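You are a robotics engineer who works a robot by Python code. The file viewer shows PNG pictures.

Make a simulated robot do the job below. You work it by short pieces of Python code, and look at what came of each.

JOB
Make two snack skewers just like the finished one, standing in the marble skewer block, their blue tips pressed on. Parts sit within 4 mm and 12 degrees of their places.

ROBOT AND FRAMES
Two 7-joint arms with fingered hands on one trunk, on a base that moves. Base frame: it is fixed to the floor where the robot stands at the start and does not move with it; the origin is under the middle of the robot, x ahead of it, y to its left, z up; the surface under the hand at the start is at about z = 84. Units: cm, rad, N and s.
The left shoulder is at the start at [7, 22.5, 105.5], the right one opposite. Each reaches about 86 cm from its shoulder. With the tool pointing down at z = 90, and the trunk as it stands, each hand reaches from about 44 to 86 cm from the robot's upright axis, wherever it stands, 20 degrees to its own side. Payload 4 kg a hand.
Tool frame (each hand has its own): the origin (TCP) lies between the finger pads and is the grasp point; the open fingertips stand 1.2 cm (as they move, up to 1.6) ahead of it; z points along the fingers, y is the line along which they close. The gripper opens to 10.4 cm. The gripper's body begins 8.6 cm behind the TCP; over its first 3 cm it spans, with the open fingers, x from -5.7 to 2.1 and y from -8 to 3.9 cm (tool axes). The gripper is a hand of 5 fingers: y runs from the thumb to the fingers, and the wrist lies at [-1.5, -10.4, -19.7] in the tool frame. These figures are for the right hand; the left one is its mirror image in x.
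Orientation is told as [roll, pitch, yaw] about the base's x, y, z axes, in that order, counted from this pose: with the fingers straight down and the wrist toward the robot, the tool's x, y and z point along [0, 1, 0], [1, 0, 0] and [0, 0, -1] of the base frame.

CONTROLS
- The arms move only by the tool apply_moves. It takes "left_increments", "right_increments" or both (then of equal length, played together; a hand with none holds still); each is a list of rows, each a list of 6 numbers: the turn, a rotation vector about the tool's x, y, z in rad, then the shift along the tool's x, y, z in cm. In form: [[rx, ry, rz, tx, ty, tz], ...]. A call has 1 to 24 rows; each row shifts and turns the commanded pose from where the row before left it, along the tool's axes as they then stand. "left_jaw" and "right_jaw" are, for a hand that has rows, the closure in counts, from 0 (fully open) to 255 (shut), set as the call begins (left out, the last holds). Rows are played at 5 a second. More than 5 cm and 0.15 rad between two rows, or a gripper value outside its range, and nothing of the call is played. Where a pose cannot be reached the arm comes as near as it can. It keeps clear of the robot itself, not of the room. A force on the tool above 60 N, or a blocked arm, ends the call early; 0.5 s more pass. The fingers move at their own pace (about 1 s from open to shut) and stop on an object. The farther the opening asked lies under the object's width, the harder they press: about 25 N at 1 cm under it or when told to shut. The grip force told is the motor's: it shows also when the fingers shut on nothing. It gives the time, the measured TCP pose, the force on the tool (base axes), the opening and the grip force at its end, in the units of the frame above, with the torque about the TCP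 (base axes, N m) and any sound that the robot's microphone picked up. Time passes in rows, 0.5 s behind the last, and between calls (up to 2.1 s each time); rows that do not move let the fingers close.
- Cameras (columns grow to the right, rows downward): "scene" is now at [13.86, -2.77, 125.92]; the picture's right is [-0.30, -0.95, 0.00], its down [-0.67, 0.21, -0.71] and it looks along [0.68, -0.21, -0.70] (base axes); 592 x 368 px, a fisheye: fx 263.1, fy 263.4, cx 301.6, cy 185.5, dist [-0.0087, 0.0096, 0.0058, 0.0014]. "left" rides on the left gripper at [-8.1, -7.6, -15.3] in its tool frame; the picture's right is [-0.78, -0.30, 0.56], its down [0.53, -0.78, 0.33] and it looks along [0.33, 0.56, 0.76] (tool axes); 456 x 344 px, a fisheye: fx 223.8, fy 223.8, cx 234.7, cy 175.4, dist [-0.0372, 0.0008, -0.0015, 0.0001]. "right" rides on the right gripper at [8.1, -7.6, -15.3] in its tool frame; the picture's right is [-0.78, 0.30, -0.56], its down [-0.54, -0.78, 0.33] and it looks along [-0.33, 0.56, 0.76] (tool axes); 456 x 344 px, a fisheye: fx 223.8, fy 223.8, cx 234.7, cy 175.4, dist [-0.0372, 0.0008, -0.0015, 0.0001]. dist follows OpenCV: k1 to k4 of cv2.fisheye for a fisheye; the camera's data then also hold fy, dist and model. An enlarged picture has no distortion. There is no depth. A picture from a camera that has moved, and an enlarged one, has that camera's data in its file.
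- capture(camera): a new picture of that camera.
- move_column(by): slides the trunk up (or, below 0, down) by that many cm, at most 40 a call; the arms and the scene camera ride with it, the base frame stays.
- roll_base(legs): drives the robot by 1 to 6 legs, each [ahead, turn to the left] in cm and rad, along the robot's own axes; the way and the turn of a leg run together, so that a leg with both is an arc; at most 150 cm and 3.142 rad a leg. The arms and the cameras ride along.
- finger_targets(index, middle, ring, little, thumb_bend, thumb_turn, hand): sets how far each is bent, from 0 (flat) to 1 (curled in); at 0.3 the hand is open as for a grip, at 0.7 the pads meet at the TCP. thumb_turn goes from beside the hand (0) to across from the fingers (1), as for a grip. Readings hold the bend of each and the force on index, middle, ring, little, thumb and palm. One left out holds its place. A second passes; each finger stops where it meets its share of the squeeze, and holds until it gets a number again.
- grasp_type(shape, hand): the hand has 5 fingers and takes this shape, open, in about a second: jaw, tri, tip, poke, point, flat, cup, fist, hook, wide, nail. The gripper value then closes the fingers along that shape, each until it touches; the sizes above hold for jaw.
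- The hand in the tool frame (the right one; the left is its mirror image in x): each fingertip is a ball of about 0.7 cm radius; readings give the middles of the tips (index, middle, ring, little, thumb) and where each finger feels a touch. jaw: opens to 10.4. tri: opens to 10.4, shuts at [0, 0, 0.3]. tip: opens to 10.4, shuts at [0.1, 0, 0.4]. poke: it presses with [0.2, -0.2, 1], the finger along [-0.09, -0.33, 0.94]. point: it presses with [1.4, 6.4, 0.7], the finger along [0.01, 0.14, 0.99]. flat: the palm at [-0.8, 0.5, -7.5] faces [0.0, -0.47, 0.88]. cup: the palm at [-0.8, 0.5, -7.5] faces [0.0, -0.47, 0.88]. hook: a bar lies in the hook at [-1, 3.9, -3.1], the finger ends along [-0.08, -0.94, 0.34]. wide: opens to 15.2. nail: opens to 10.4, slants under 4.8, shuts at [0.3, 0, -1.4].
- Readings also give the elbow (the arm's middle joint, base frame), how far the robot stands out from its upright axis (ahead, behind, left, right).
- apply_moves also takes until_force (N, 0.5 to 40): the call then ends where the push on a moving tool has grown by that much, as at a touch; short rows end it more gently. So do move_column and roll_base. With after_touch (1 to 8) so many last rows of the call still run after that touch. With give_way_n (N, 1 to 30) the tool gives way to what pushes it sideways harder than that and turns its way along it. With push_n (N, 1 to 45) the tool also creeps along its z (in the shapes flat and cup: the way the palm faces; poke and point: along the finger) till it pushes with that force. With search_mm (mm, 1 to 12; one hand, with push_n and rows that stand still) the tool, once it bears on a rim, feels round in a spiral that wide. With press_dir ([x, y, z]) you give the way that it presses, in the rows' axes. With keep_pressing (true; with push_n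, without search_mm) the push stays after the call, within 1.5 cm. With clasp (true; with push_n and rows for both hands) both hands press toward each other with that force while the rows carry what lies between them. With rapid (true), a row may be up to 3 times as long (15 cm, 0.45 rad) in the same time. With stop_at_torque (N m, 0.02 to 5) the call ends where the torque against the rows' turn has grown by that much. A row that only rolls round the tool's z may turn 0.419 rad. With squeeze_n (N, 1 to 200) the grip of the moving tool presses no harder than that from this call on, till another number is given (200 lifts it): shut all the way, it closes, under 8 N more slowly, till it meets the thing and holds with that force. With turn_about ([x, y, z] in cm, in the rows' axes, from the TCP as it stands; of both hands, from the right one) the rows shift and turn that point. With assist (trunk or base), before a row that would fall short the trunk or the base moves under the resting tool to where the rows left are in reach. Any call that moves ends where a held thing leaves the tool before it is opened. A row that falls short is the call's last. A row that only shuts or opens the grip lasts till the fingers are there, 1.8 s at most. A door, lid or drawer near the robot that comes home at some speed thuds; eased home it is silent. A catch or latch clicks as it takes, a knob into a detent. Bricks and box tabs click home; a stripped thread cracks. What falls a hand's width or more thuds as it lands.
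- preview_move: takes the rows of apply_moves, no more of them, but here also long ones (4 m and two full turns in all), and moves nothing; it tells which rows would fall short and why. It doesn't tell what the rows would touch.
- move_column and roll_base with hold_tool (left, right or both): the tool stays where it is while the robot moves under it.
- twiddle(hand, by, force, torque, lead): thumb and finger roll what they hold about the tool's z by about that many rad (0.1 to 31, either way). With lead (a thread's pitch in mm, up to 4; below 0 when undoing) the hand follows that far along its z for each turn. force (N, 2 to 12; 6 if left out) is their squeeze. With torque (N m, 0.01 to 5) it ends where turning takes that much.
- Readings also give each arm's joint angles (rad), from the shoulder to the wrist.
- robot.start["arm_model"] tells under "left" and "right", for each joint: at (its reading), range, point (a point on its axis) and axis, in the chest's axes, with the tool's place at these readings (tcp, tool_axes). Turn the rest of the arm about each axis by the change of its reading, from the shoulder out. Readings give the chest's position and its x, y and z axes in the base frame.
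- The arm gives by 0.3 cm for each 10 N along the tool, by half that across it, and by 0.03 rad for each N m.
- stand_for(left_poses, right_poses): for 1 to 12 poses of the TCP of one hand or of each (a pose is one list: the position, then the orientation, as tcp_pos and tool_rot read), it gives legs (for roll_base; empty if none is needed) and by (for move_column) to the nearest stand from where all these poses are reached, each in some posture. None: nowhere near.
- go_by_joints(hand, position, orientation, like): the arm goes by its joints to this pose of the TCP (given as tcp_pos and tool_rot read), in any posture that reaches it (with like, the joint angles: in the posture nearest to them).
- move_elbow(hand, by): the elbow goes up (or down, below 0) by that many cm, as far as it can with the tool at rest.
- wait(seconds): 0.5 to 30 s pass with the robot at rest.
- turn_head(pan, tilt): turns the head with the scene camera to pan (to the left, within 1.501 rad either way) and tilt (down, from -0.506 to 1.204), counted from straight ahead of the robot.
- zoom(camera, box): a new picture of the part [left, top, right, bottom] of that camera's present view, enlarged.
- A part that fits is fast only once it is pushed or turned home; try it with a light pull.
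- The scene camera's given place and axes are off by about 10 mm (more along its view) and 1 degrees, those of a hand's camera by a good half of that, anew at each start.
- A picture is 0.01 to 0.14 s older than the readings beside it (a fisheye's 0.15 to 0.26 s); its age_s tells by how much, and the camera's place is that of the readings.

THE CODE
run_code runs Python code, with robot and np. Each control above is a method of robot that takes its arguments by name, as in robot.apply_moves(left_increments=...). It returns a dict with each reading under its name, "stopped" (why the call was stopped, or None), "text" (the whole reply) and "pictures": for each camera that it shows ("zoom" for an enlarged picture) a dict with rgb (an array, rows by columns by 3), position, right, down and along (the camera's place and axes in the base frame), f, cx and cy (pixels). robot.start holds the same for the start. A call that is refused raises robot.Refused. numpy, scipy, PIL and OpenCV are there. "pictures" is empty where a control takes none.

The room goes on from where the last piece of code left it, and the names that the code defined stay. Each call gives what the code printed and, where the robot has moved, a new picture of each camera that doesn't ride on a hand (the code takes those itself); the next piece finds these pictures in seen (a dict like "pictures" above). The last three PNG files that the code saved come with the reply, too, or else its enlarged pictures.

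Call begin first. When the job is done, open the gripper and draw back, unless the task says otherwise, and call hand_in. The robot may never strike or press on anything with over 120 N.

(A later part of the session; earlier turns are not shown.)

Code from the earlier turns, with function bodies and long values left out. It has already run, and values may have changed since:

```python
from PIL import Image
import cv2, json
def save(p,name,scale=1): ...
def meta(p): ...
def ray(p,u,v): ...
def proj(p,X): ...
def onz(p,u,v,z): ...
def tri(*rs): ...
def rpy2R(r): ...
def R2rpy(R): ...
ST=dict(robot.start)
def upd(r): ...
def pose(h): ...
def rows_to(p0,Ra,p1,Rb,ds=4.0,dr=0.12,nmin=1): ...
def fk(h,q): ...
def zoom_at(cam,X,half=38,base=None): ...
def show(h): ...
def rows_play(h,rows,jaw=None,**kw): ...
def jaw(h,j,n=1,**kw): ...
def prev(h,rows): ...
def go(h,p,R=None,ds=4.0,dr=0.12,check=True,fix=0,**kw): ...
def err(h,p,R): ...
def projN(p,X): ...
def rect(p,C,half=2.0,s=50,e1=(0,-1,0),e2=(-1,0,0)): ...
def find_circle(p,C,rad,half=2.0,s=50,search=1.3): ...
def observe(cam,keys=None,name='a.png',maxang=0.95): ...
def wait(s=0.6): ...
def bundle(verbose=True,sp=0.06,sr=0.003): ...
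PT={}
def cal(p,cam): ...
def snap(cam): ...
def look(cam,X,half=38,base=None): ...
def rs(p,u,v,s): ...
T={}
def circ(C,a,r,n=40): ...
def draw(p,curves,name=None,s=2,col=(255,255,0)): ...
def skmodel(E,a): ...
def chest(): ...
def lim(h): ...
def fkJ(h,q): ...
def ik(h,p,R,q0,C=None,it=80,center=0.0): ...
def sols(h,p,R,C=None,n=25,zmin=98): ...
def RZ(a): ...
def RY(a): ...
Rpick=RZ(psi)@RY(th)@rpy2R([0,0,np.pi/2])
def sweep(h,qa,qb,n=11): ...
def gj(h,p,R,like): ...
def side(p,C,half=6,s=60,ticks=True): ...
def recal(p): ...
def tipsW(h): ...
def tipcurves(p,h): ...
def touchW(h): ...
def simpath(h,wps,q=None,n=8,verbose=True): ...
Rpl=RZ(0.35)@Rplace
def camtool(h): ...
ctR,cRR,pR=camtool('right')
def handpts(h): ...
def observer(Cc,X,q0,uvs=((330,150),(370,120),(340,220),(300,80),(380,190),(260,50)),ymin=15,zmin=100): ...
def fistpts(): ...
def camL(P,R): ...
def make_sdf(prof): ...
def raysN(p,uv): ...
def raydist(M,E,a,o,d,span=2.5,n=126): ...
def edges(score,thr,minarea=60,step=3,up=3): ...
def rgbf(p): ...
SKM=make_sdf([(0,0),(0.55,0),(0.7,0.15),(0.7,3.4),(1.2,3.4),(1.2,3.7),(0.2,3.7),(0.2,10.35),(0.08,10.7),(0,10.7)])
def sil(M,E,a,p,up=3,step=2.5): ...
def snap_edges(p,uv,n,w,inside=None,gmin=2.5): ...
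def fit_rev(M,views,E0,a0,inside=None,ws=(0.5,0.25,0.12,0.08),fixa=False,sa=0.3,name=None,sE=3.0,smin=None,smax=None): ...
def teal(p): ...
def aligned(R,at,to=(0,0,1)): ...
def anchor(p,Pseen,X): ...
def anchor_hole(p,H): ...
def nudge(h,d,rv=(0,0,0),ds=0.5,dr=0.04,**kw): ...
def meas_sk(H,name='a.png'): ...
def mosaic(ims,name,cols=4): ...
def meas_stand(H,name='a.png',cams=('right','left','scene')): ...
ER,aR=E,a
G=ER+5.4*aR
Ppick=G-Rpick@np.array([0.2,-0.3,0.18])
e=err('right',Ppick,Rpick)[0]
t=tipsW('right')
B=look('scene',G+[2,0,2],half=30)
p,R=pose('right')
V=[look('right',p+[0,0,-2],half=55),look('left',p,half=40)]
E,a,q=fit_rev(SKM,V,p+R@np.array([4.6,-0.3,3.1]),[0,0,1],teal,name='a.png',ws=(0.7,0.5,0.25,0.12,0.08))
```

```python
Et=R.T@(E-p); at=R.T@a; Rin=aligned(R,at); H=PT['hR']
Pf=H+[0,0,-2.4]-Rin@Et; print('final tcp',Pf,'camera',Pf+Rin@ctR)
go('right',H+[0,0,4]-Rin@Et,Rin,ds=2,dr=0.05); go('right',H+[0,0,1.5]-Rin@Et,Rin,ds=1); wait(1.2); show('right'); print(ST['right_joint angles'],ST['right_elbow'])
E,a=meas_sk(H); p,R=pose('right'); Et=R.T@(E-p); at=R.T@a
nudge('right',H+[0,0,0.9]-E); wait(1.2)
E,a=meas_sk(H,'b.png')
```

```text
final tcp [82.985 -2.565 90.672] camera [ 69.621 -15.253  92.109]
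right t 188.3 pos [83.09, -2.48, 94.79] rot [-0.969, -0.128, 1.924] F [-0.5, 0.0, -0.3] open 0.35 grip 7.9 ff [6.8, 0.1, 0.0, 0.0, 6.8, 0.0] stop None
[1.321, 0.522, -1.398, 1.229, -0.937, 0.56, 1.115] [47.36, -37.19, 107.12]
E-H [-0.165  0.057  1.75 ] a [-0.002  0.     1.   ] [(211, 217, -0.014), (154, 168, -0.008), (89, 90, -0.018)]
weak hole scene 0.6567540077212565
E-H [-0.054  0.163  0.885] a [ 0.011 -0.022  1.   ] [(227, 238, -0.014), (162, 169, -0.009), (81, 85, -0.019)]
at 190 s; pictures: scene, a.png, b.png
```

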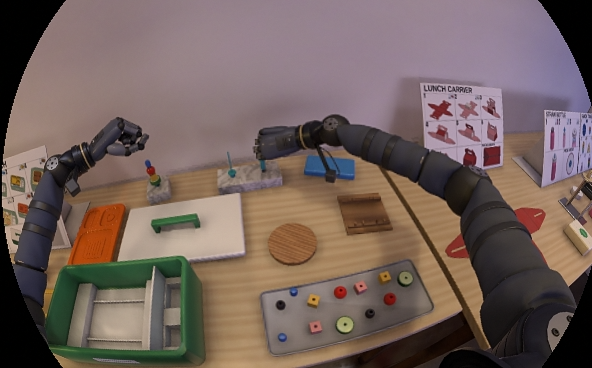

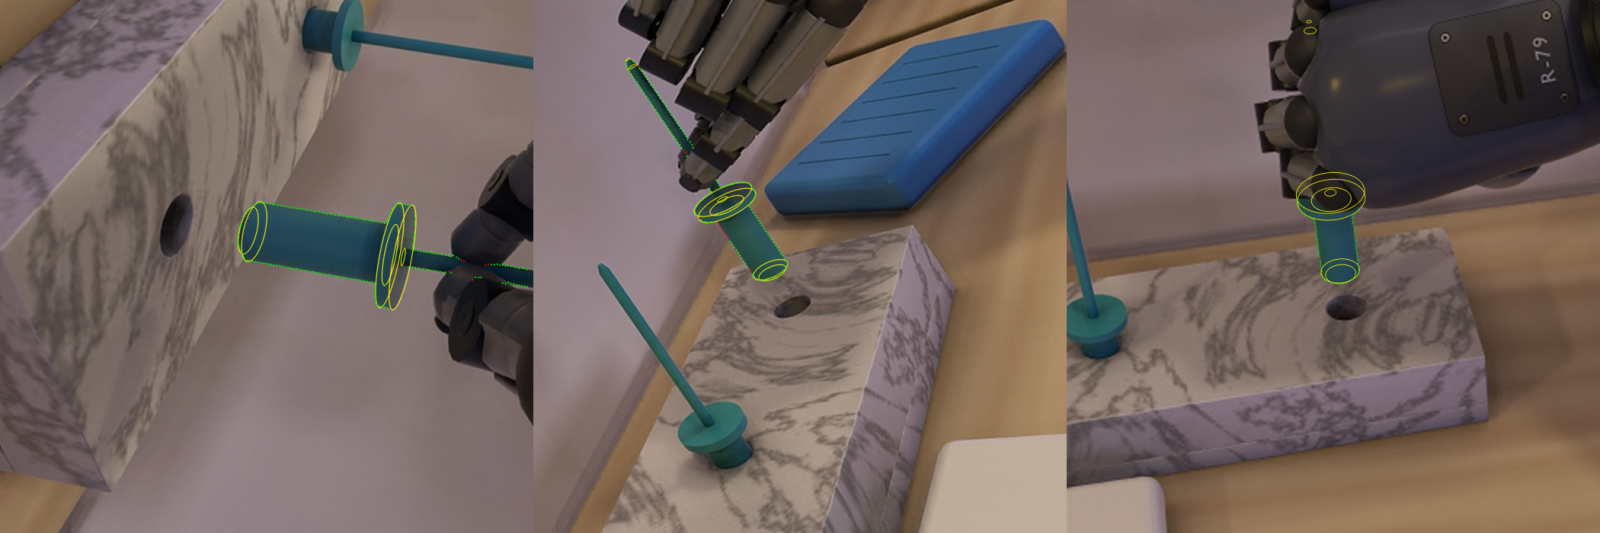

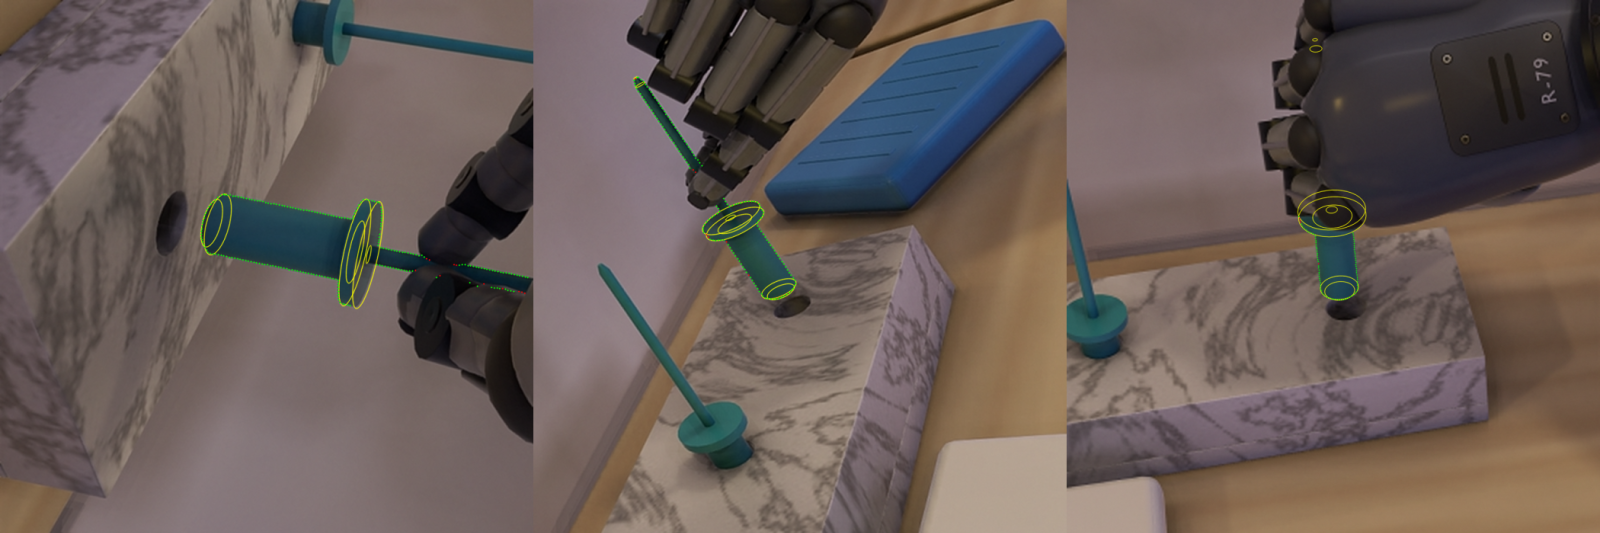

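```python
p,R=pose('right'); Et=R.T@(E-p); at=R.T@a
nudge('right',H+[0,0,0.35]-E,ds=0.3); wait(1.2); show('right')
E,a=meas_sk(H); p,R=pose('right'); Et=R.T@(E-p); at=R.T@a
if np.linalg.norm((E-H)[:2])<0.13:
    nudge('right',np.r_[(H-E)[:2]*0.7,0]); r=nudge('right',[0,0,-1.4],ds=0.15,until_force=2.5); wait(1.0); show('right'); print(ST['right_mean force'])
    p,R=pose('right')
    V=[look('right',H+[0,0,3],half=62),look('left',H+[0,0,3],half=40)]
    E,a,q=fit_rev(SKM,V,p+R@Et,R@at,teal,name='b.png',ws=(0.4,0.2,0.08),smin=1.5); print(E-H,a,q, p+R@Et-H)
```

```text
right t 192.2 pos [83.31, -2.75, 93.25] rot [-0.97, -0.124, 1.925] F [-0.3, 1.0, -0.5] open 0.32 grip 7.6 ff [6.9, 0.0, 0.0, 0.0, 6.9, 0.1] stop None
weak hole left 0.6971813665567824
weak hole scene 0.5207016139276293
E-H [-0.018 -0.054  0.313] a [ 0.006 -0.015  1.   ] [(250, 259, -0.016), (150, 167, -0.009), (80, 82, -0.019)]
right t 195.9 pos [83.27, -2.78, 91.89] rot [-0.97, -0.124, 1.925] F [-0.8, 0.1, 0.5] open 0.32 grip 7.9 ff [6.8, 0.1, 0.1, 0.0, 6.9, 0.0] stop None
[-0.38, 0.23, 0.01]
[ 0.133  0.064 -0.969] [ 0.002 -0.022  1.   ] [(186, 197, -0.013), (90, 126, -0.009)] [-0.058 -0.084 -1.047]
at 196 s; pictures: scene, a.png, b.png
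```

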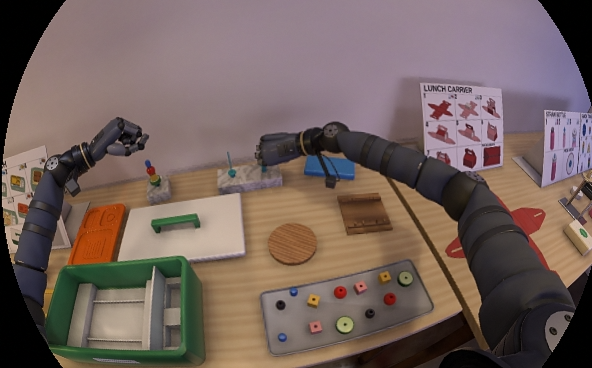

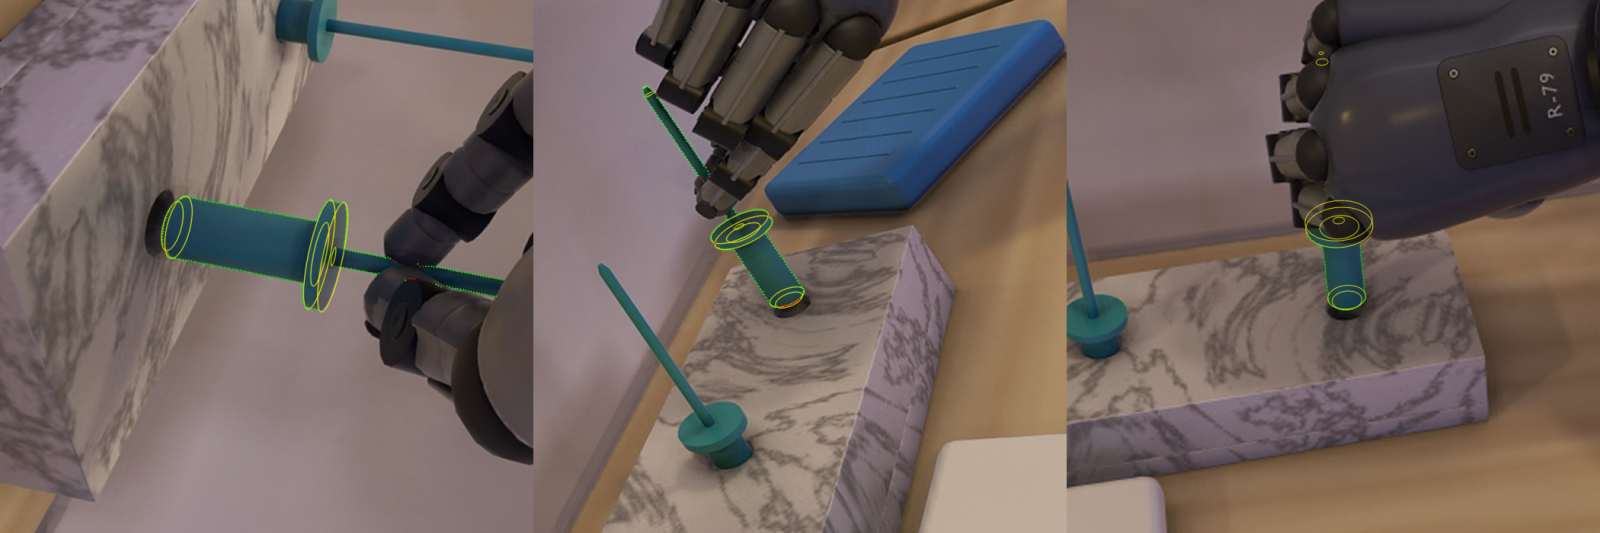

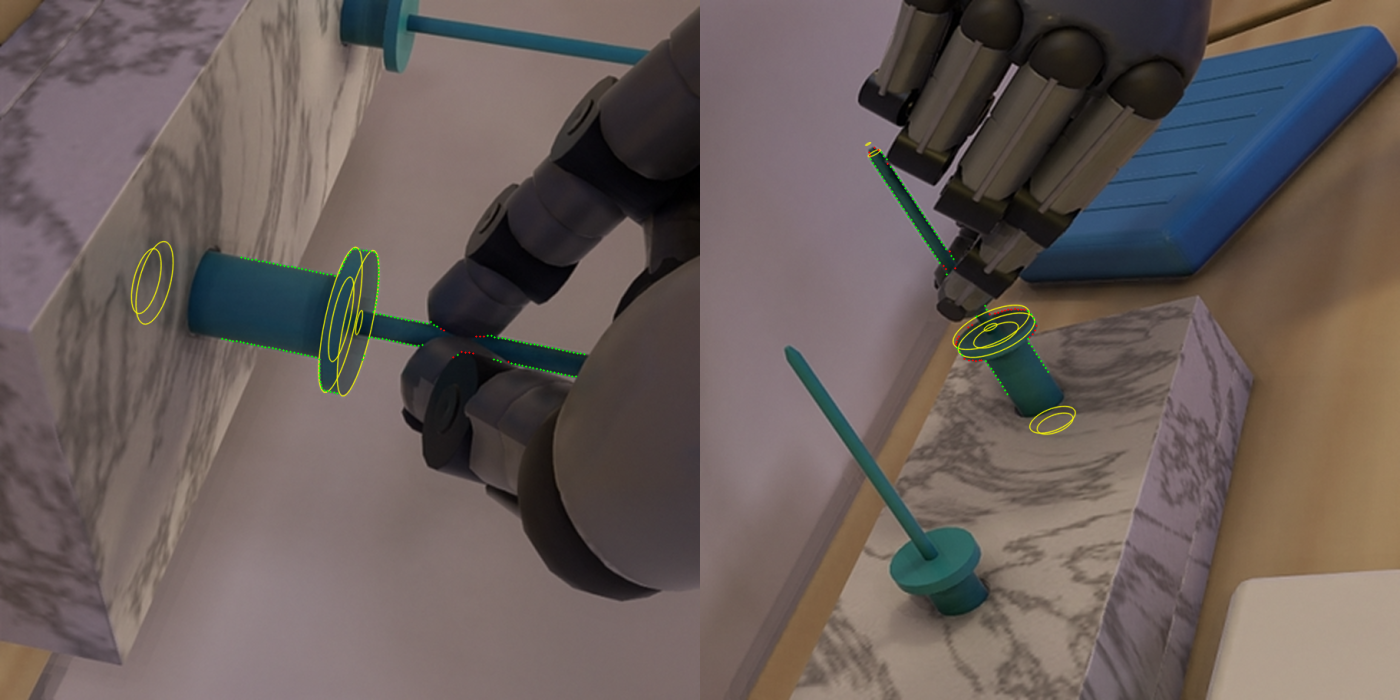

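```python
r=nudge('right',[0,0,-1.45],ds=0.12,until_force=2.5); wait(0.8); show('right'); print(ST['right_mean force'])
p,R=pose('right'); print(p+R@Et-H)
assert (p+R@Et-H)[2]<-2.0
nudge('right',[0,0,0.08]); jaw('right',190,n=3); show('right')
p,R=pose('right'); back=-R[:,2].copy(); back[2]=0; back/=np.linalg.norm(back)
nudge('right',back*3+[0,0,0.8],ds=0.6,until_force=4); nudge('right',back*5+[0,-3,8],ds=2); wait(1.2); show('right')
SKP={}
SKP['R']=meas_stand(PT['hR'],'a.png'); SKP['L']=meas_stand(PT['hL'],'b.png')
```

```text
right t 199.7 pos [83.34, -2.82, 90.53] rot [-0.97, -0.126, 1.926] F [0.0, 0.2, 1.4] open 0.29 grip 8.0 ff [6.9, 0.0, 0.0, 0.0, 6.8, 0.0] stop None
[0.05, 0.36, 1.43]
[ 0.008 -0.114 -2.408]
right t 201.8 pos [83.35, -2.77, 90.54] rot [-0.97, -0.126, 1.926] F [-0.3, -1.2, 0.1] open 2.84 grip 0.1 ff [0.0, 0.0, 0.1, 0.0, 0.0, 0.0] stop None
right t 206.4 pos [75.96, -9.26, 99.32] rot [-0.969, -0.124, 1.926] F [-0.9, -0.1, 0.4] open 2.84 grip 0.1 ff [0.0, 0.1, 0.0, 0.1, 0.0, 0.0] stop None
E-H [ 0.243  0.007 -2.345] a [-0.004 -0.003  1.   ] [(195, 203, -0.005), (85, 140, -0.023), (183, 186, -0.008)] tip [83.428 -2.865 95.741]
E-H [ 0.22   0.107 -2.397] a [-0.    -0.002  1.   ] [(156, 179, -0.007), (147, 163, -0.011), (188, 190, -0.003)] tip [83.084  6.202 95.686]
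at 206 s; pictures: scene, a.png, b.png
```

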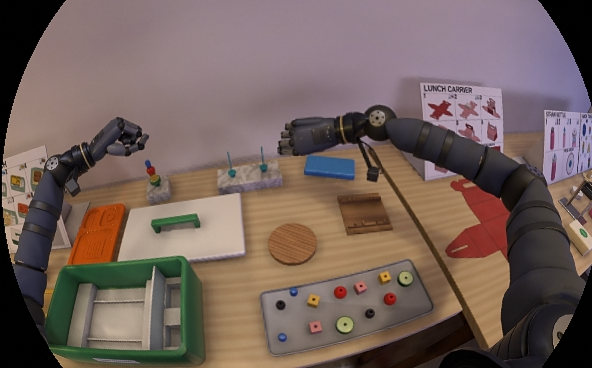

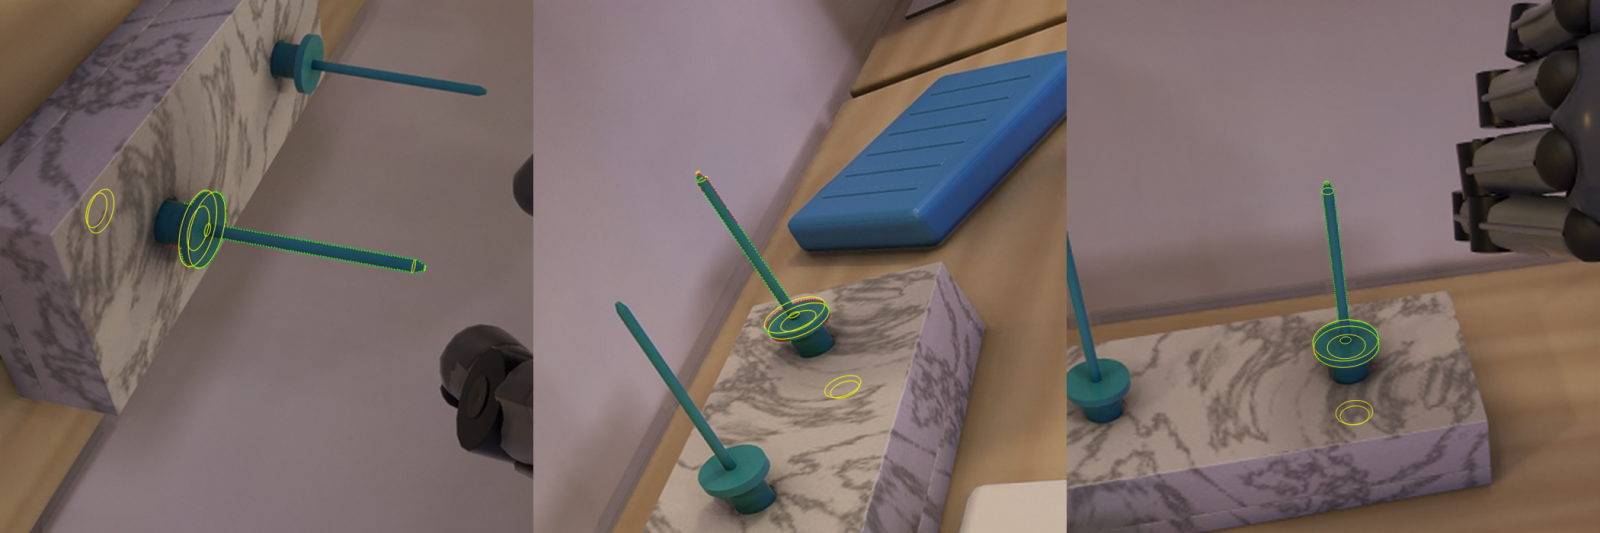

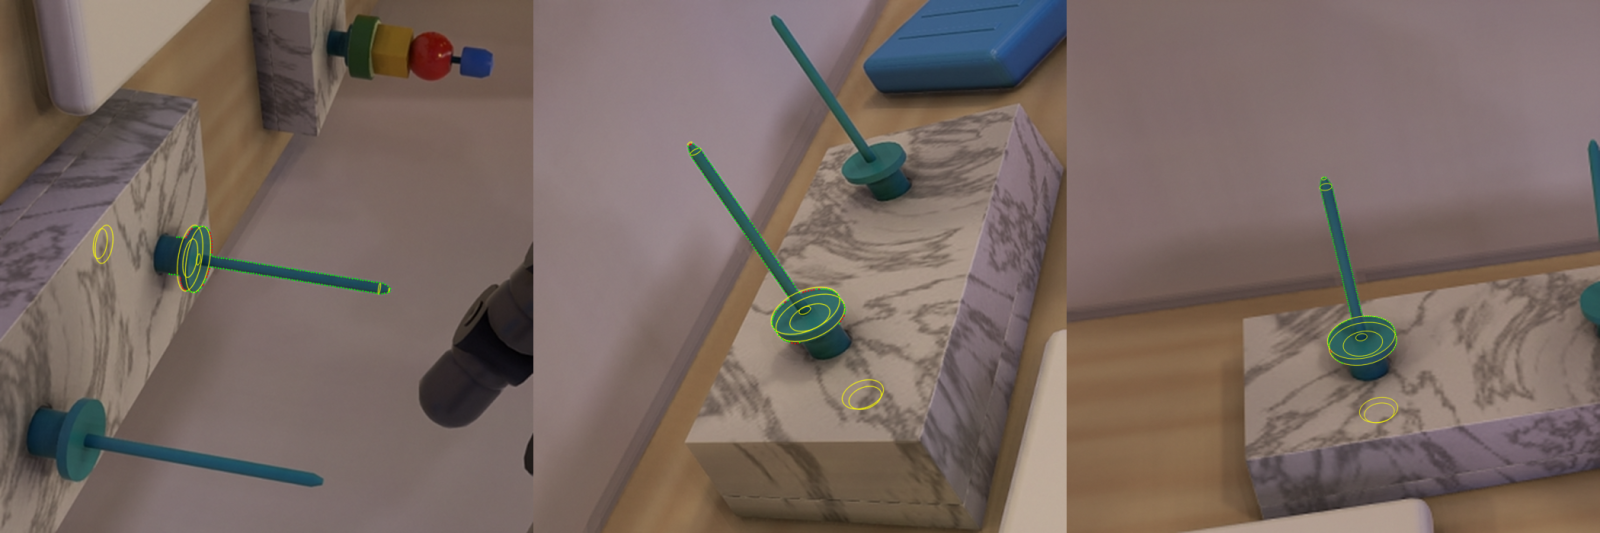

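```python
S=snap('scene')
zt=look('scene',[41,-15,85],half=100,base=S)
im,X=rect(zt,[41,-15,84.6],22,32); im=im[400:1010].copy()
n=1408
for y in range(-36,8,2):
    u=int((n-1)/2-(y+15)*32); cv2.line(im,(u,0),(u,12),(255,255,0),1); cv2.putText(im,str(y),(u-10,26),0,0.4,(255,255,0))
for x in range(32,51,2):
    v=int((n-1)/2-(x-41)*32)-400; cv2.line(im,(0,v),(12,v),(255,255,0),1); cv2.putText(im,str(x),(14,v+4),0,0.4,(255,255,0))
Image.fromarray(im).save('a.png')
ims=[]
for c in ('scene','left','right'):
    z=look(c,[89,-9,84],half=45); im,X=rect(z,[89,-9,84.05],5,50); im=im.copy()
    for x in range(85,94):
        v=int(249.5-(x-89)*50); cv2.line(im,(0,v),(30,v),(255,255,0),1); cv2.putText(im,str(x),(32,v+4),0,0.4,(255,255,0))
    ims.append(im)
mosaic(ims,'b.png',3)
```

```text
at 206 s; pictures: a.png, b.png
```

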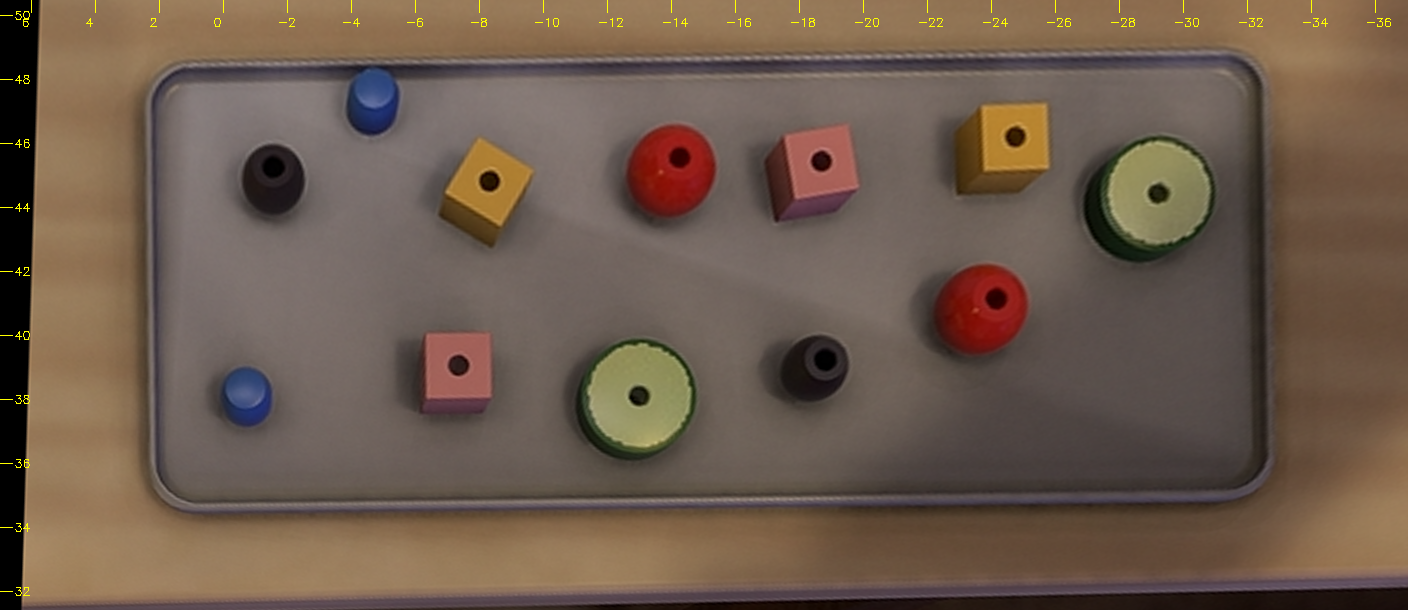

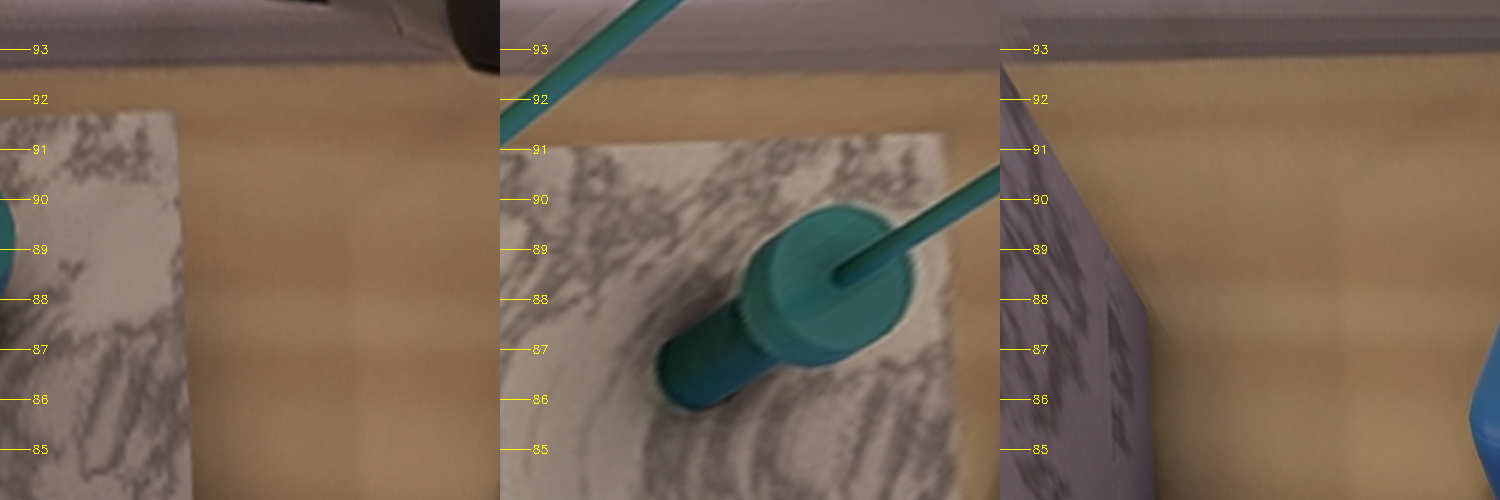

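```python
go('right',[70,-16,106],ds=3)
qn=[1.45,0.3,-1.2,1.3,1.2,-1.2,0.15]
for bx in (12,):
    C=(np.array([bx,0,113.5]),np.eye(3))
    for nm,p_,yw in [('L',[83.1,6.2,98],0.0),('L',[83.1,6.2,98],0.54),('Llow',[83.1,6.2,90],0.54),('Lcap',[83.1,6.2,100],0.3),('R',[83.4,-2.9,98],0.54)]:
        q,e,pts,m=ik('right',p_,rpy2R([0,0,yw]),qn,C,center=0.3); print(nm,yw,q,round(e,3),pts[3],round(m,2))
for bx in (-4,-8):
    C=(np.array([bx,0,113.5]),np.eye(3)); print('base',bx)
    for nm,p_,yw in [('cucL',[37.9,-12.7,85.8],0.9),('cucR',[44,-28.6,85.8],0),('chL',[44,-8,86],-0.52),('chL',[44,-8,86],1.05),('chR',[45.4,-23.8,86],0),('tomL',[44.7,-13.7,86],0),('tomR',[40.4,-23.3,86],0.7),('capN',[37.8,-0.6,86],0.3),('capF',[46.8,-4.5,86],1.2)]:
        q,e,pts,m=ik('right',p_,rpy2R([0,0,yw]),qn,C,center=0.3); print(nm,yw,q,round(e,3),pts[3],round(m,2))
q0=np.array(ST['right_joint angles']); qb=ik('right',[66,-18,106],rpy2R([0,0,0.5]),qn,center=0.3); print(q0,qb[0],qb[1]); sweep('right',q0,qb[0])
```

```text
L 0.0 [ 1.578 -0.078 -1.405  0.818  0.954 -1.291  0.93 ] 0.0 [ 51.718 -17.958 114.068] 0.32
L 0.54 [ 1.527  0.006 -1.282  0.822  1.175 -1.125  0.272] 0.0 [ 51.979 -20.787 112.645] 0.41
Llow 0.54 [ 1.383  0.007 -1.279  0.825  1.07  -1.025  0.277] 0.0 [ 51.513 -20.809 107.907] 0.41
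Lcap 0.3 [ 1.585 -0.017 -1.342  0.844  1.084 -1.201  0.585] 0.0 [ 51.925 -19.976 114.45 ] 0.38
R 0.54 [ 1.485  0.239 -1.234  1.017  1.2   -1.159  0.209] 0.0 [ 51.415 -28.489 111.377] 0.64
base -4
cucL 0.9 [ 0.98   1.023 -1.197  2.271  1.059 -1.033  0.324] 0.0 [ 18.982 -49.682 103.657] 0.24
cucR 0 [ 0.961  1.263 -1.171  2.205  0.773 -1.155  1.042] 0.0 [ 13.064 -53.374 107.422] 0.31
chL -0.52 [ 1.584  0.421 -1.841  2.036  0.926 -1.698  2.179] 0.0 [ 33.881 -34.225 113.374] 0.31
chL 1.05 [ 1.072  0.792 -1.212  1.991  1.207 -1.054  0.075] 0.0 [ 24.84  -44.659 102.409] 0.52
chR 0 [ 1.058  1.105 -1.253  2.186  0.729 -1.271  1.13 ] 0.0 [ 17.677 -51.119 105.963] 0.33
tomL 0 [ 1.232  0.813 -1.464  2.185  0.668 -1.457  1.389] 0.0 [ 25.798 -45.095 105.704] 0.33
tomR 0.7 [ 0.903  1.29  -1.104  2.203  1.19  -0.895  0.226] 0.0 [ 12.057 -53.701 107.505] 0.31
capN 0.3 [ 1.334  0.478 -1.63   2.236  0.659 -1.505  1.486] 0.0 [ 32.317 -35.917 106.325] 0.28
capF 1.2 [ 1.11   0.645 -1.213  1.804  1.321 -1.075 -0.149] 0.0 [ 27.921 -40.829 101.925] 0.71
base -8
cucL 0.9 [ 1.016  0.96  -1.189  2.13   1.127 -1.028  0.229] 0.0 [ 16.747 -48.454 103.371] 0.38
cucR 0 [ 1.016  1.172 -1.184  2.065  0.808 -1.15   0.971] 0.0 [ 11.719 -52.177 106.511] 0.45
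chL -0.52 [ 1.539  0.421 -1.781  1.902  0.892 -1.664  2.046] 0.0 [ 29.858 -34.204 112.131] 0.34
chL 1.05 [ 1.096  0.728 -1.196  1.834  1.266 -1.055 -0.036] 0.0 [ 22.324 -43.055 102.343] 0.68
chR 0 [ 1.097  1.029 -1.255  2.041  0.763 -1.242  1.058] 0.0 [ 15.839 -49.789 105.565] 0.47
tomL 0 [ 1.231  0.77  -1.426  2.043  0.694 -1.402  1.298] 0.0 [ 22.709 -44.041 105.444] 0.47
tomR 0.7 [ 0.951  1.192 -1.104  2.064  1.236 -0.931  0.148] 0.0 [ 10.781 -52.489 106.205] 0.45
capN 0.3 [ 1.302  0.488 -1.561  2.116  0.678 -1.442  1.359] 0.0 [ 27.989 -36.186 105.541] 0.4
capF 1.2 [ 1.131  0.577 -1.189  1.634  1.373 -1.088 -0.268] 0.0 [ 25.234 -38.927 101.973] 0.88
[ 1.489  1.112 -1.388  1.84  -0.908  0.642  1.335] [ 1.626  0.939 -1.278  1.911  1.415 -1.304  0.493] 2.376535616441837e-06
0.0 tcp [ 70.018 -15.831 105.926] wrist [ 59.714 -32.34  116.965] elbow [ 35.335 -51.26  113.416]
0.1 tcp [ 71.324 -13.508 111.472] wrist [ 59.665 -31.502 117.866] elbow [ 35.837 -50.974 113.628]
0.2 tcp [ 73.027 -12.963 116.29 ] wrist [ 59.578 -30.671 118.764] elbow [ 36.331 -50.681 113.854]
0.3 tcp [ 75.    -13.758 119.679] wrist [ 59.452 -29.848 119.658] elbow [ 36.816 -50.379 114.093]
0.4 tcp [ 76.94  -15.298 121.212] wrist [ 59.29  -29.032 120.549] elbow [ 37.293 -50.069 114.346]
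0.5 tcp [ 78.414 -16.965 120.802] wrist [ 59.09  -28.225 121.433] elbow [ 37.76  -49.751 114.611]
0.6 tcp [ 78.944 -18.263 118.704] wrist [ 58.854 -27.426 122.31 ] elbow [ 38.218 -49.426 114.889]
0.7 tcp [ 78.107 -18.911 115.455] wrist [ 58.582 -26.637 123.18 ] elbow [ 38.665 -49.093 115.18 ]
0.8 tcp [ 75.64  -18.897 111.768] wrist [ 58.275 -25.858 124.04 ] elbow [ 39.102 -48.752 115.483]
0.9 tcp [ 71.519 -18.457 108.397] wrist [ 57.932 -25.089 124.89 ] elbow [ 39.529 -48.403 115.797]
1.0 tcp [ 66. -18. 106.] wrist [ 57.556 -24.33  125.728] elbow [ 39.944 -48.047 116.124]
at 208 s; pictures: scene
```

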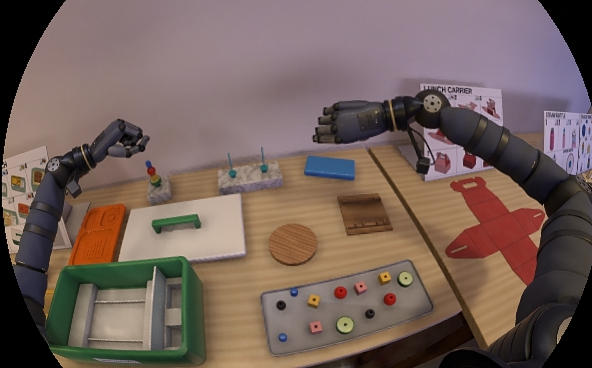

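```python
gj('right',[66,-18,106],rpy2R([0,0,0.5]),qb[0])
r=upd(robot.move_elbow(hand='left',by=7)); print(ST['left_elbow'],ST['left_joint angles'])
def drive(x):
    d=x-ST['chest position'][0]
    r=upd(robot.roll_base(legs=[[float(d),0]])); print('drive',r['stopped'],ST['robot x, y, heading'],ST['chest position']); return r
drive(-4)
upd(robot.grasp_type(shape='tri',hand='right')); r=jaw('right',125); print(r['right_opening'],r['right_fingertips'])
Rg=rpy2R([0,0,0.0]); Cc=PT['cucR'].copy()
go('right',Cc+[0,0,6],Rg,ds=3); wait(1.2); show('right'); print(ST['right_joint angles'],ST['right_elbow'])
B=look('right',Cc+[0,0,1.5],half=60); draw(B,[circ(Cc,[0,0,1],1.7),circ(Cc,[0,0,1],0.3)]+tipcurves(B,'right'),'a.png');
```

```text
right t 211.6 pos [66.02, -17.8, 105.89] rot [0.003, -0.001, 0.503] F [0.3, -0.2, 0.3] open 2.84 grip 0.1 ff [0.0, 0.0, 0.1, 0.1, 0.0, 0.0] stop None
[1.564, 0.93, -1.216, 1.911, 1.389, -1.326, 0.483] [40.11, -47.64, 115.5]
[35.89, 50.14, 107.67] [1.122, 1.026, -1.045, 1.374, 2.761, -0.728, -1.421]
drive None [-3.94, -0.54, -0.003] [-3.82, 0.0, 115.04]
5.11 [[0.9, 3.32, 0.39], [-0.8, 3.3, 0.45], [-2.53, -0.67, -5.53], [-3.67, -0.88, -6.23], [0.0, -3.24, 0.31]]
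right t 221.0 pos [44.05, -28.68, 91.72] rot [0.001, 0.002, 0.001] F [0.1, 1.1, 0.3] open 5.32 grip 0.1 ff [0.0, 0.0, 0.0, 0.0, 0.0, 0.0] stop None
[1.26, 1.302, -1.323, 2.243, 0.935, -1.21, 1.026] [13.6, -53.82, 111.08]
at 221 s; pictures: scene, a.png
```

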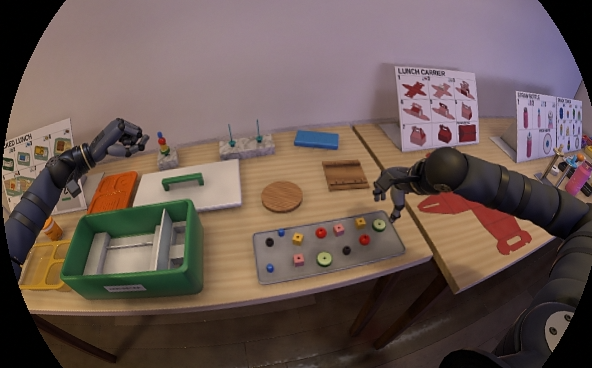

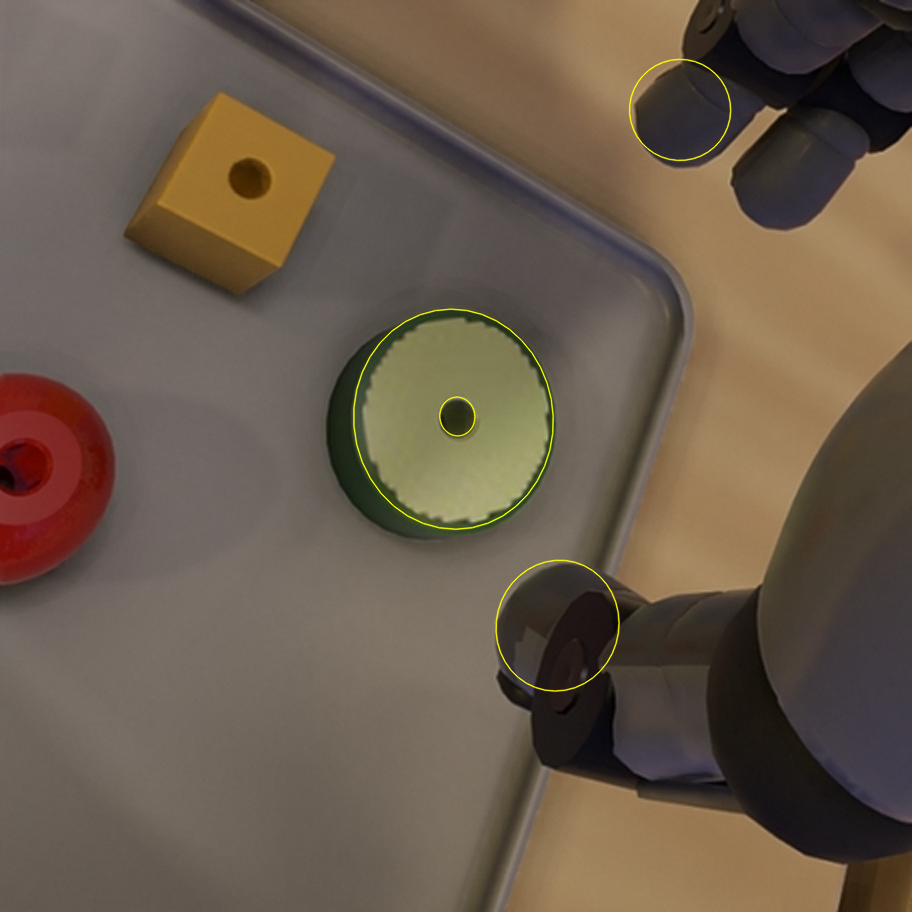

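```python
jaw('right',138)
go('right',[Cc[0],Cc[1],87.0],Rg,ds=1.5); wait(0.5)
r=nudge('right',[0,0,-1.6],ds=0.12,until_force=2.0); wait(0.8); show('right'); print(ST['right_mean force'],ST['right_fingertips'],ST.get('right_touch'))
print(tipsW('right'))
B=look('right',Cc,half=50); draw(B,[circ(Cc,[0,0,1],1.7),circ(Cc,[0,0,1],0.3)]+tipcurves(B,'right'),'a.png');
B=look('scene',Cc+[0,0,1],half=25); draw(B,[circ(Cc,[0,0,1],1.7),circ(Cc,[0,0,1],0.3)]+tipcurves(B,'right'),'b.png',1.5);
```

```text
STOPPED stopped in row 4 (right hand): the force on the tool changed by as much as was asked; the commanded pose now lies on the row's line, as far along as the tool got
right t 225.7 pos [43.88, -28.53, 86.79] rot [0.001, 0.002, 0.001] F [0.1, -1.3, 0.1] open 4.72 grip 0.1 ff [0.0, 0.1, 0.0, 0.0, 0.7, 0.1] stop None
[0.28, -0.34, 0.61] [[0.92, 3.13, 0.45], [-0.96, 3.1, 0.38], [-2.53, -0.67, -5.53], [-3.67, -0.76, -6.0], [0.01, -3.2, 0.25]] [None, None, None, None, [0.3, -3.63, 1.22]]
[[ 47.008 -27.606  86.335]
 [ 46.98  -29.487  86.403]
 [ 43.224 -31.066  92.319]
 [ 43.136 -32.207  92.788]
 [ 40.679 -28.523  86.546]]
at 226 s; pictures: scene, a.png, b.png
```

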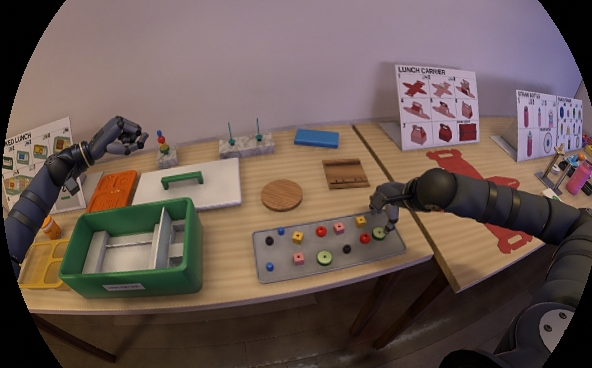

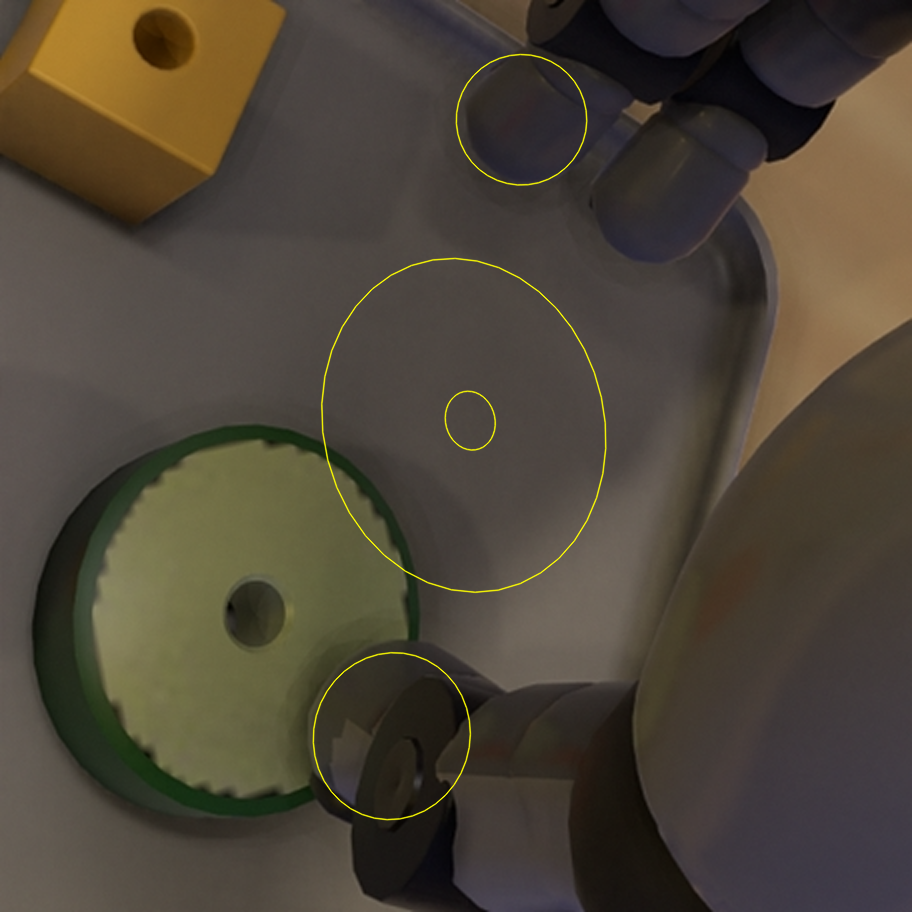

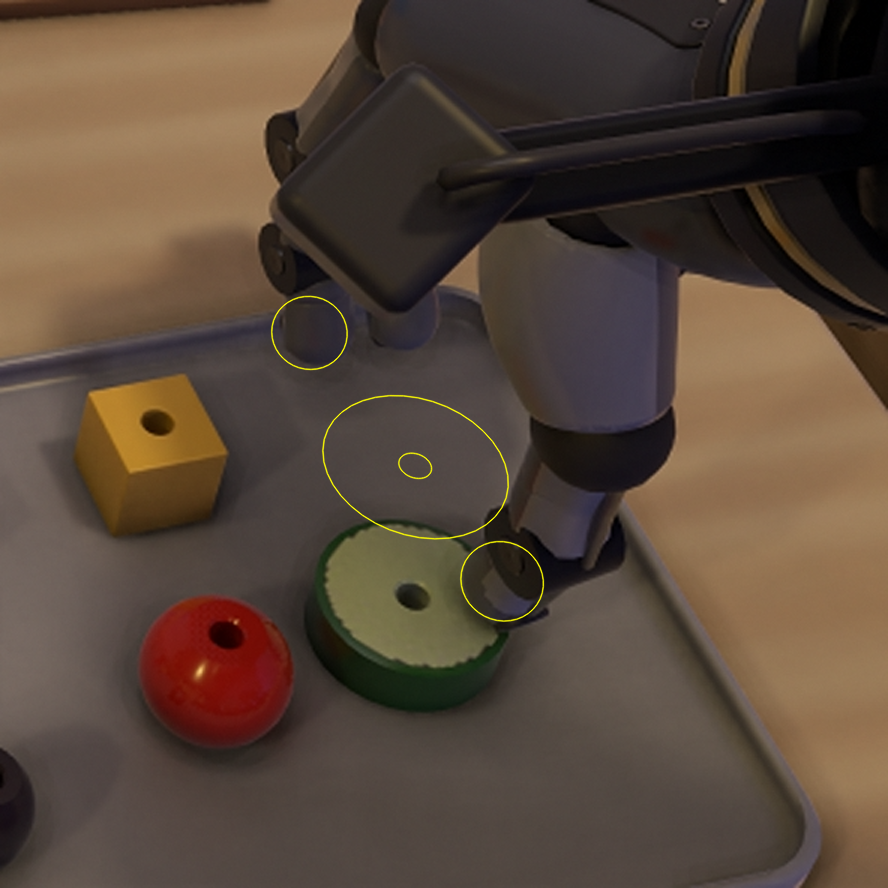

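```python
print(ST['chest position'],ST['right_joint angles'],ST['right_elbow'],ST['trunk travel left (down, up)'])
print(r['text'])
r=nudge('right',[0,0,5],ds=0.6); wait(1.2); show('right'); print(ST['chest position'],ST['right_joint angles'],ST['right_elbow'])
def traymap(name='a.png'):
    S=snap('scene'); zt=look('scene',[41,-15,85],half=90,base=S)
    im,X=rect(zt,[41,-15,84.6],22,32); im=im[400:1010].copy(); n=1408
    for y in range(-36,8,2):
        u=int((n-1)/2-(y+15)*32); cv2.line(im,(u,0),(u,12),(255,255,0),1); cv2.putText(im,str(y),(u-10,26),0,0.4,(255,255,0))
    for x in range(32,51,2):
        v=int((n-1)/2-(x-41)*32)-400; cv2.line(im,(0,v),(12,v),(255,255,0),1); cv2.putText(im,str(x),(14,v+4),0,0.4,(255,255,0))
    Image.fromarray(im).save(name)
traymap()
for k in ['chR','hamR','cucL','chL']:
    z=look('scene',PT[k],half=30); print(k,find_circle(z,PT[k],0.3)[0]-PT[k])
```

```text
[-3.83, -0.05, 113.54] [1.155, 1.285, -1.361, 2.222, 0.806, -1.134, 1.079] [13.28, -53.65, 109.9] [-63.1, 30.9]
time_s: 224.8
left_tcp_pos: [61.37, 23.95, 106.02]
left_tool_rot: [0.005, -0.903, -1.002]
left_force: [-0.8, 0.0, -0.5]
left_wrist_torque: [0.0, -0.01, 0.0]
left_opening: 9.62
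left_finger_force: 0.0
left_shape: fist
left_bend: [1.0, 1.0, 1.0, 1.0, 0.85, 0.85]
left_finger forces: [0.0, 0.0, 0.0, 0.0, 0.0, 0.0]
left_fingertips: [[-0.68, -0.49, -5.84], [1.05, -0.71, -5.65], [2.5, -1.02, -6.3], [3.78, -1.0, -6.76], [-2.02, 1.73, -1.88]]
left_joint angles: [1.161, 1.033, -1.061, 1.381, 2.751, -0.726, -1.384]
left_elbow: [20.59, 49.96, 107.06]
right_tcp_pos: [43.88, -28.53, 86.79]
right_tool_rot: [0.001, 0.004, 0.001]
right_force: [0.4, -1.0, 0.5]
right_wrist_torque: [-0.01, 0.03, 0.01]
right_opening: 4.73
right_finger_force: 0.0
right_shape: tri
right_bend: [0.52, 0.52, 0.95, 0.96, 0.52, 1.0]
right_finger forces: [0.0, 0.0, 0.1, 0.1, 0.5, 0.0]
right_fingertips: [[0.92, 3.13, 0.45], [-0.96, 3.1, 0.38], [-2.53, -0.67, -5.53], [-3.67, -0.76, -6.0], [0.01, -3.2, 0.25]]
right_touch: [-, -, -, -, [0.37, -3.59, 1.18]]
right_joint angles: [1.157, 1.285, -1.361, 2.222, 0.806, -1.134, 1.079]
right_elbow: [13.28, -53.65, 109.9]
right joints allow a turn about the tool's z of: [1.92, -3.84]
trunk travel left (down, up): [-63.1, 30.9]
robot x, y, heading: [-3.94, -0.54, -0.004]
stands out: [68.6, 27.0, 57.1, 60.6]
chest position: [-3.83, -0.05, 113.54]
chest axes: [[1.0, -0.0009, -0.0001], [0.0009, 1.0, 0.0], [0.0001, 0.0, 1.0]]
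head pan, tilt: [-0.201, 0.752]
stopped in row 4 (right hand): the force on the tool changed by as much as was asked; the commanded pose now lies on the row's line, as far along as the tool got
right t 228.9 pos [43.83, -28.49, 91.78] rot [0.001, 0.002, 0.001] F [0.0, -0.5, 0.7] open 4.69 grip 0.0 ff [0.0, 0.0, 0.1, 0.0, 0.0, 0.1] stop None
[-3.82, -0.05, 113.54] [1.244, 1.297, -1.283, 2.25, 0.949, -1.234, 1.021] [13.37, -54.16, 110.6]
chR [-0.054  0.023  0.   ]
hamR [-0.049  0.021  0.   ]
cucL [-0.043  0.016  0.   ]
chL [-0.055  0.019  0.   ]
at 229 s; pictures: scene, a.png
```

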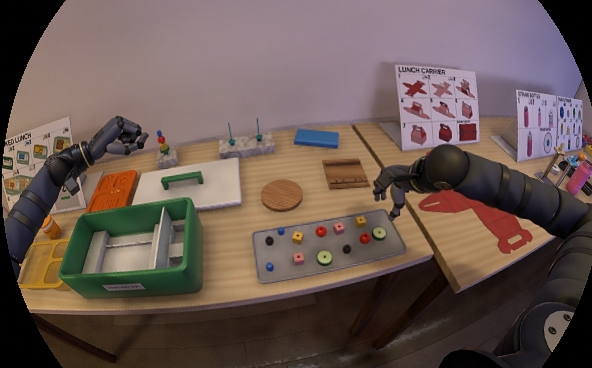

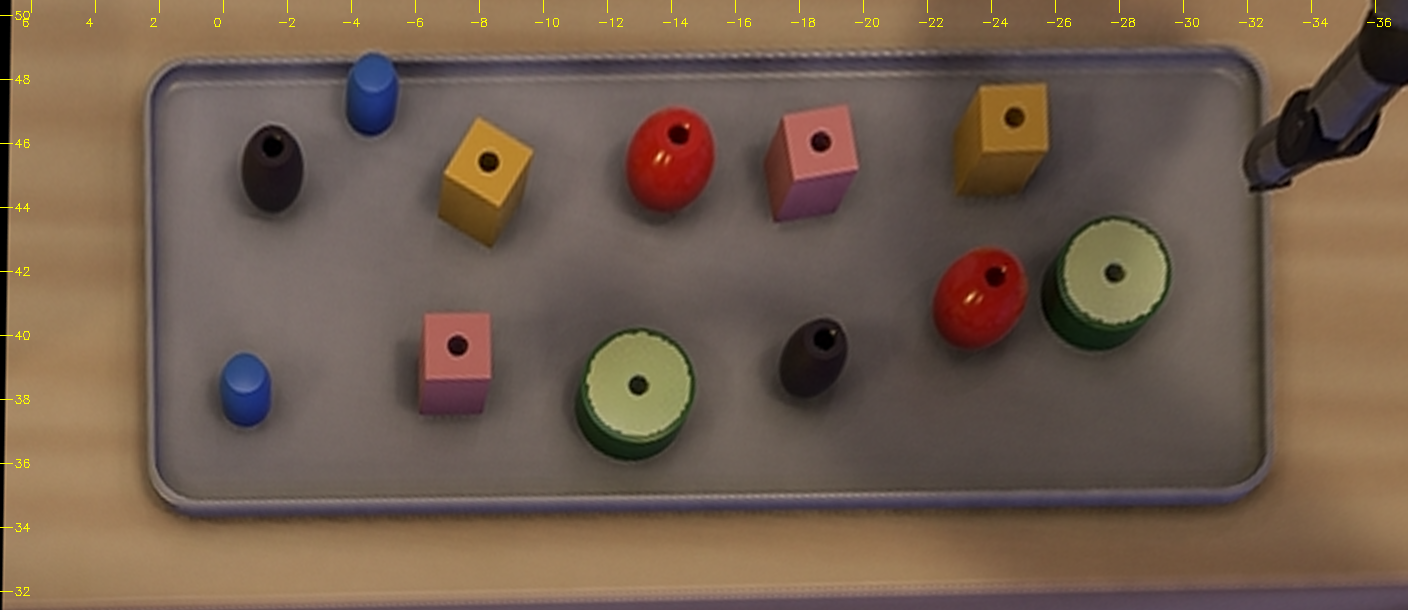

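```python
def locate(C,rad=0.3,name=None,search=1.3,half=38):
    out=[];ims=[]
    for c in('right','scene'):
        z=look(c,C,half=half if c=='right' else 30); P,rr,s_,im=find_circle(z,C,rad,search=search); out.append((P,round(float(s_),2),round(float(rr),2))); ims.append(cv2.resize(im,(400,400)))
    if name: mosaic(ims,name,2)
    print(out); return out
o=locate(np.array([41.3,-27.3,85.7])); Cc=o[0][0]
go('right',[Cc[0],Cc[1],88.0],Rg,ds=0.5,until_force=3); wait(1.0); show('right')
o=locate(Cc,name='b.png')
B=look('right',Cc,half=55); draw(B,[circ(Cc,[0,0,1],1.7),circ(Cc,[0,0,1],0.3)]+tipcurves(B,'right'),'a.png');
```

```text
[(array([ 41.279, -27.285,  85.7  ]), 0.98, 0.3), (array([ 41.224, -27.25 ,  85.7  ]), 0.99, 0.29)]
right t 232.4 pos [41.35, -27.26, 88.05] rot [0.0, -0.003, -0.003] F [0.1, 0.1, -0.8] open 4.69 grip 0.0 ff [0.0, 0.0, 0.0, 0.1, 0.0, 0.0] stop None
[(array([ 41.221, -27.17 ,  85.7  ]), 0.97, 0.3), (array([ 41.223, -27.251,  85.7  ]), 0.99, 0.29)]
at 232 s; pictures: scene, b.png, a.png
```

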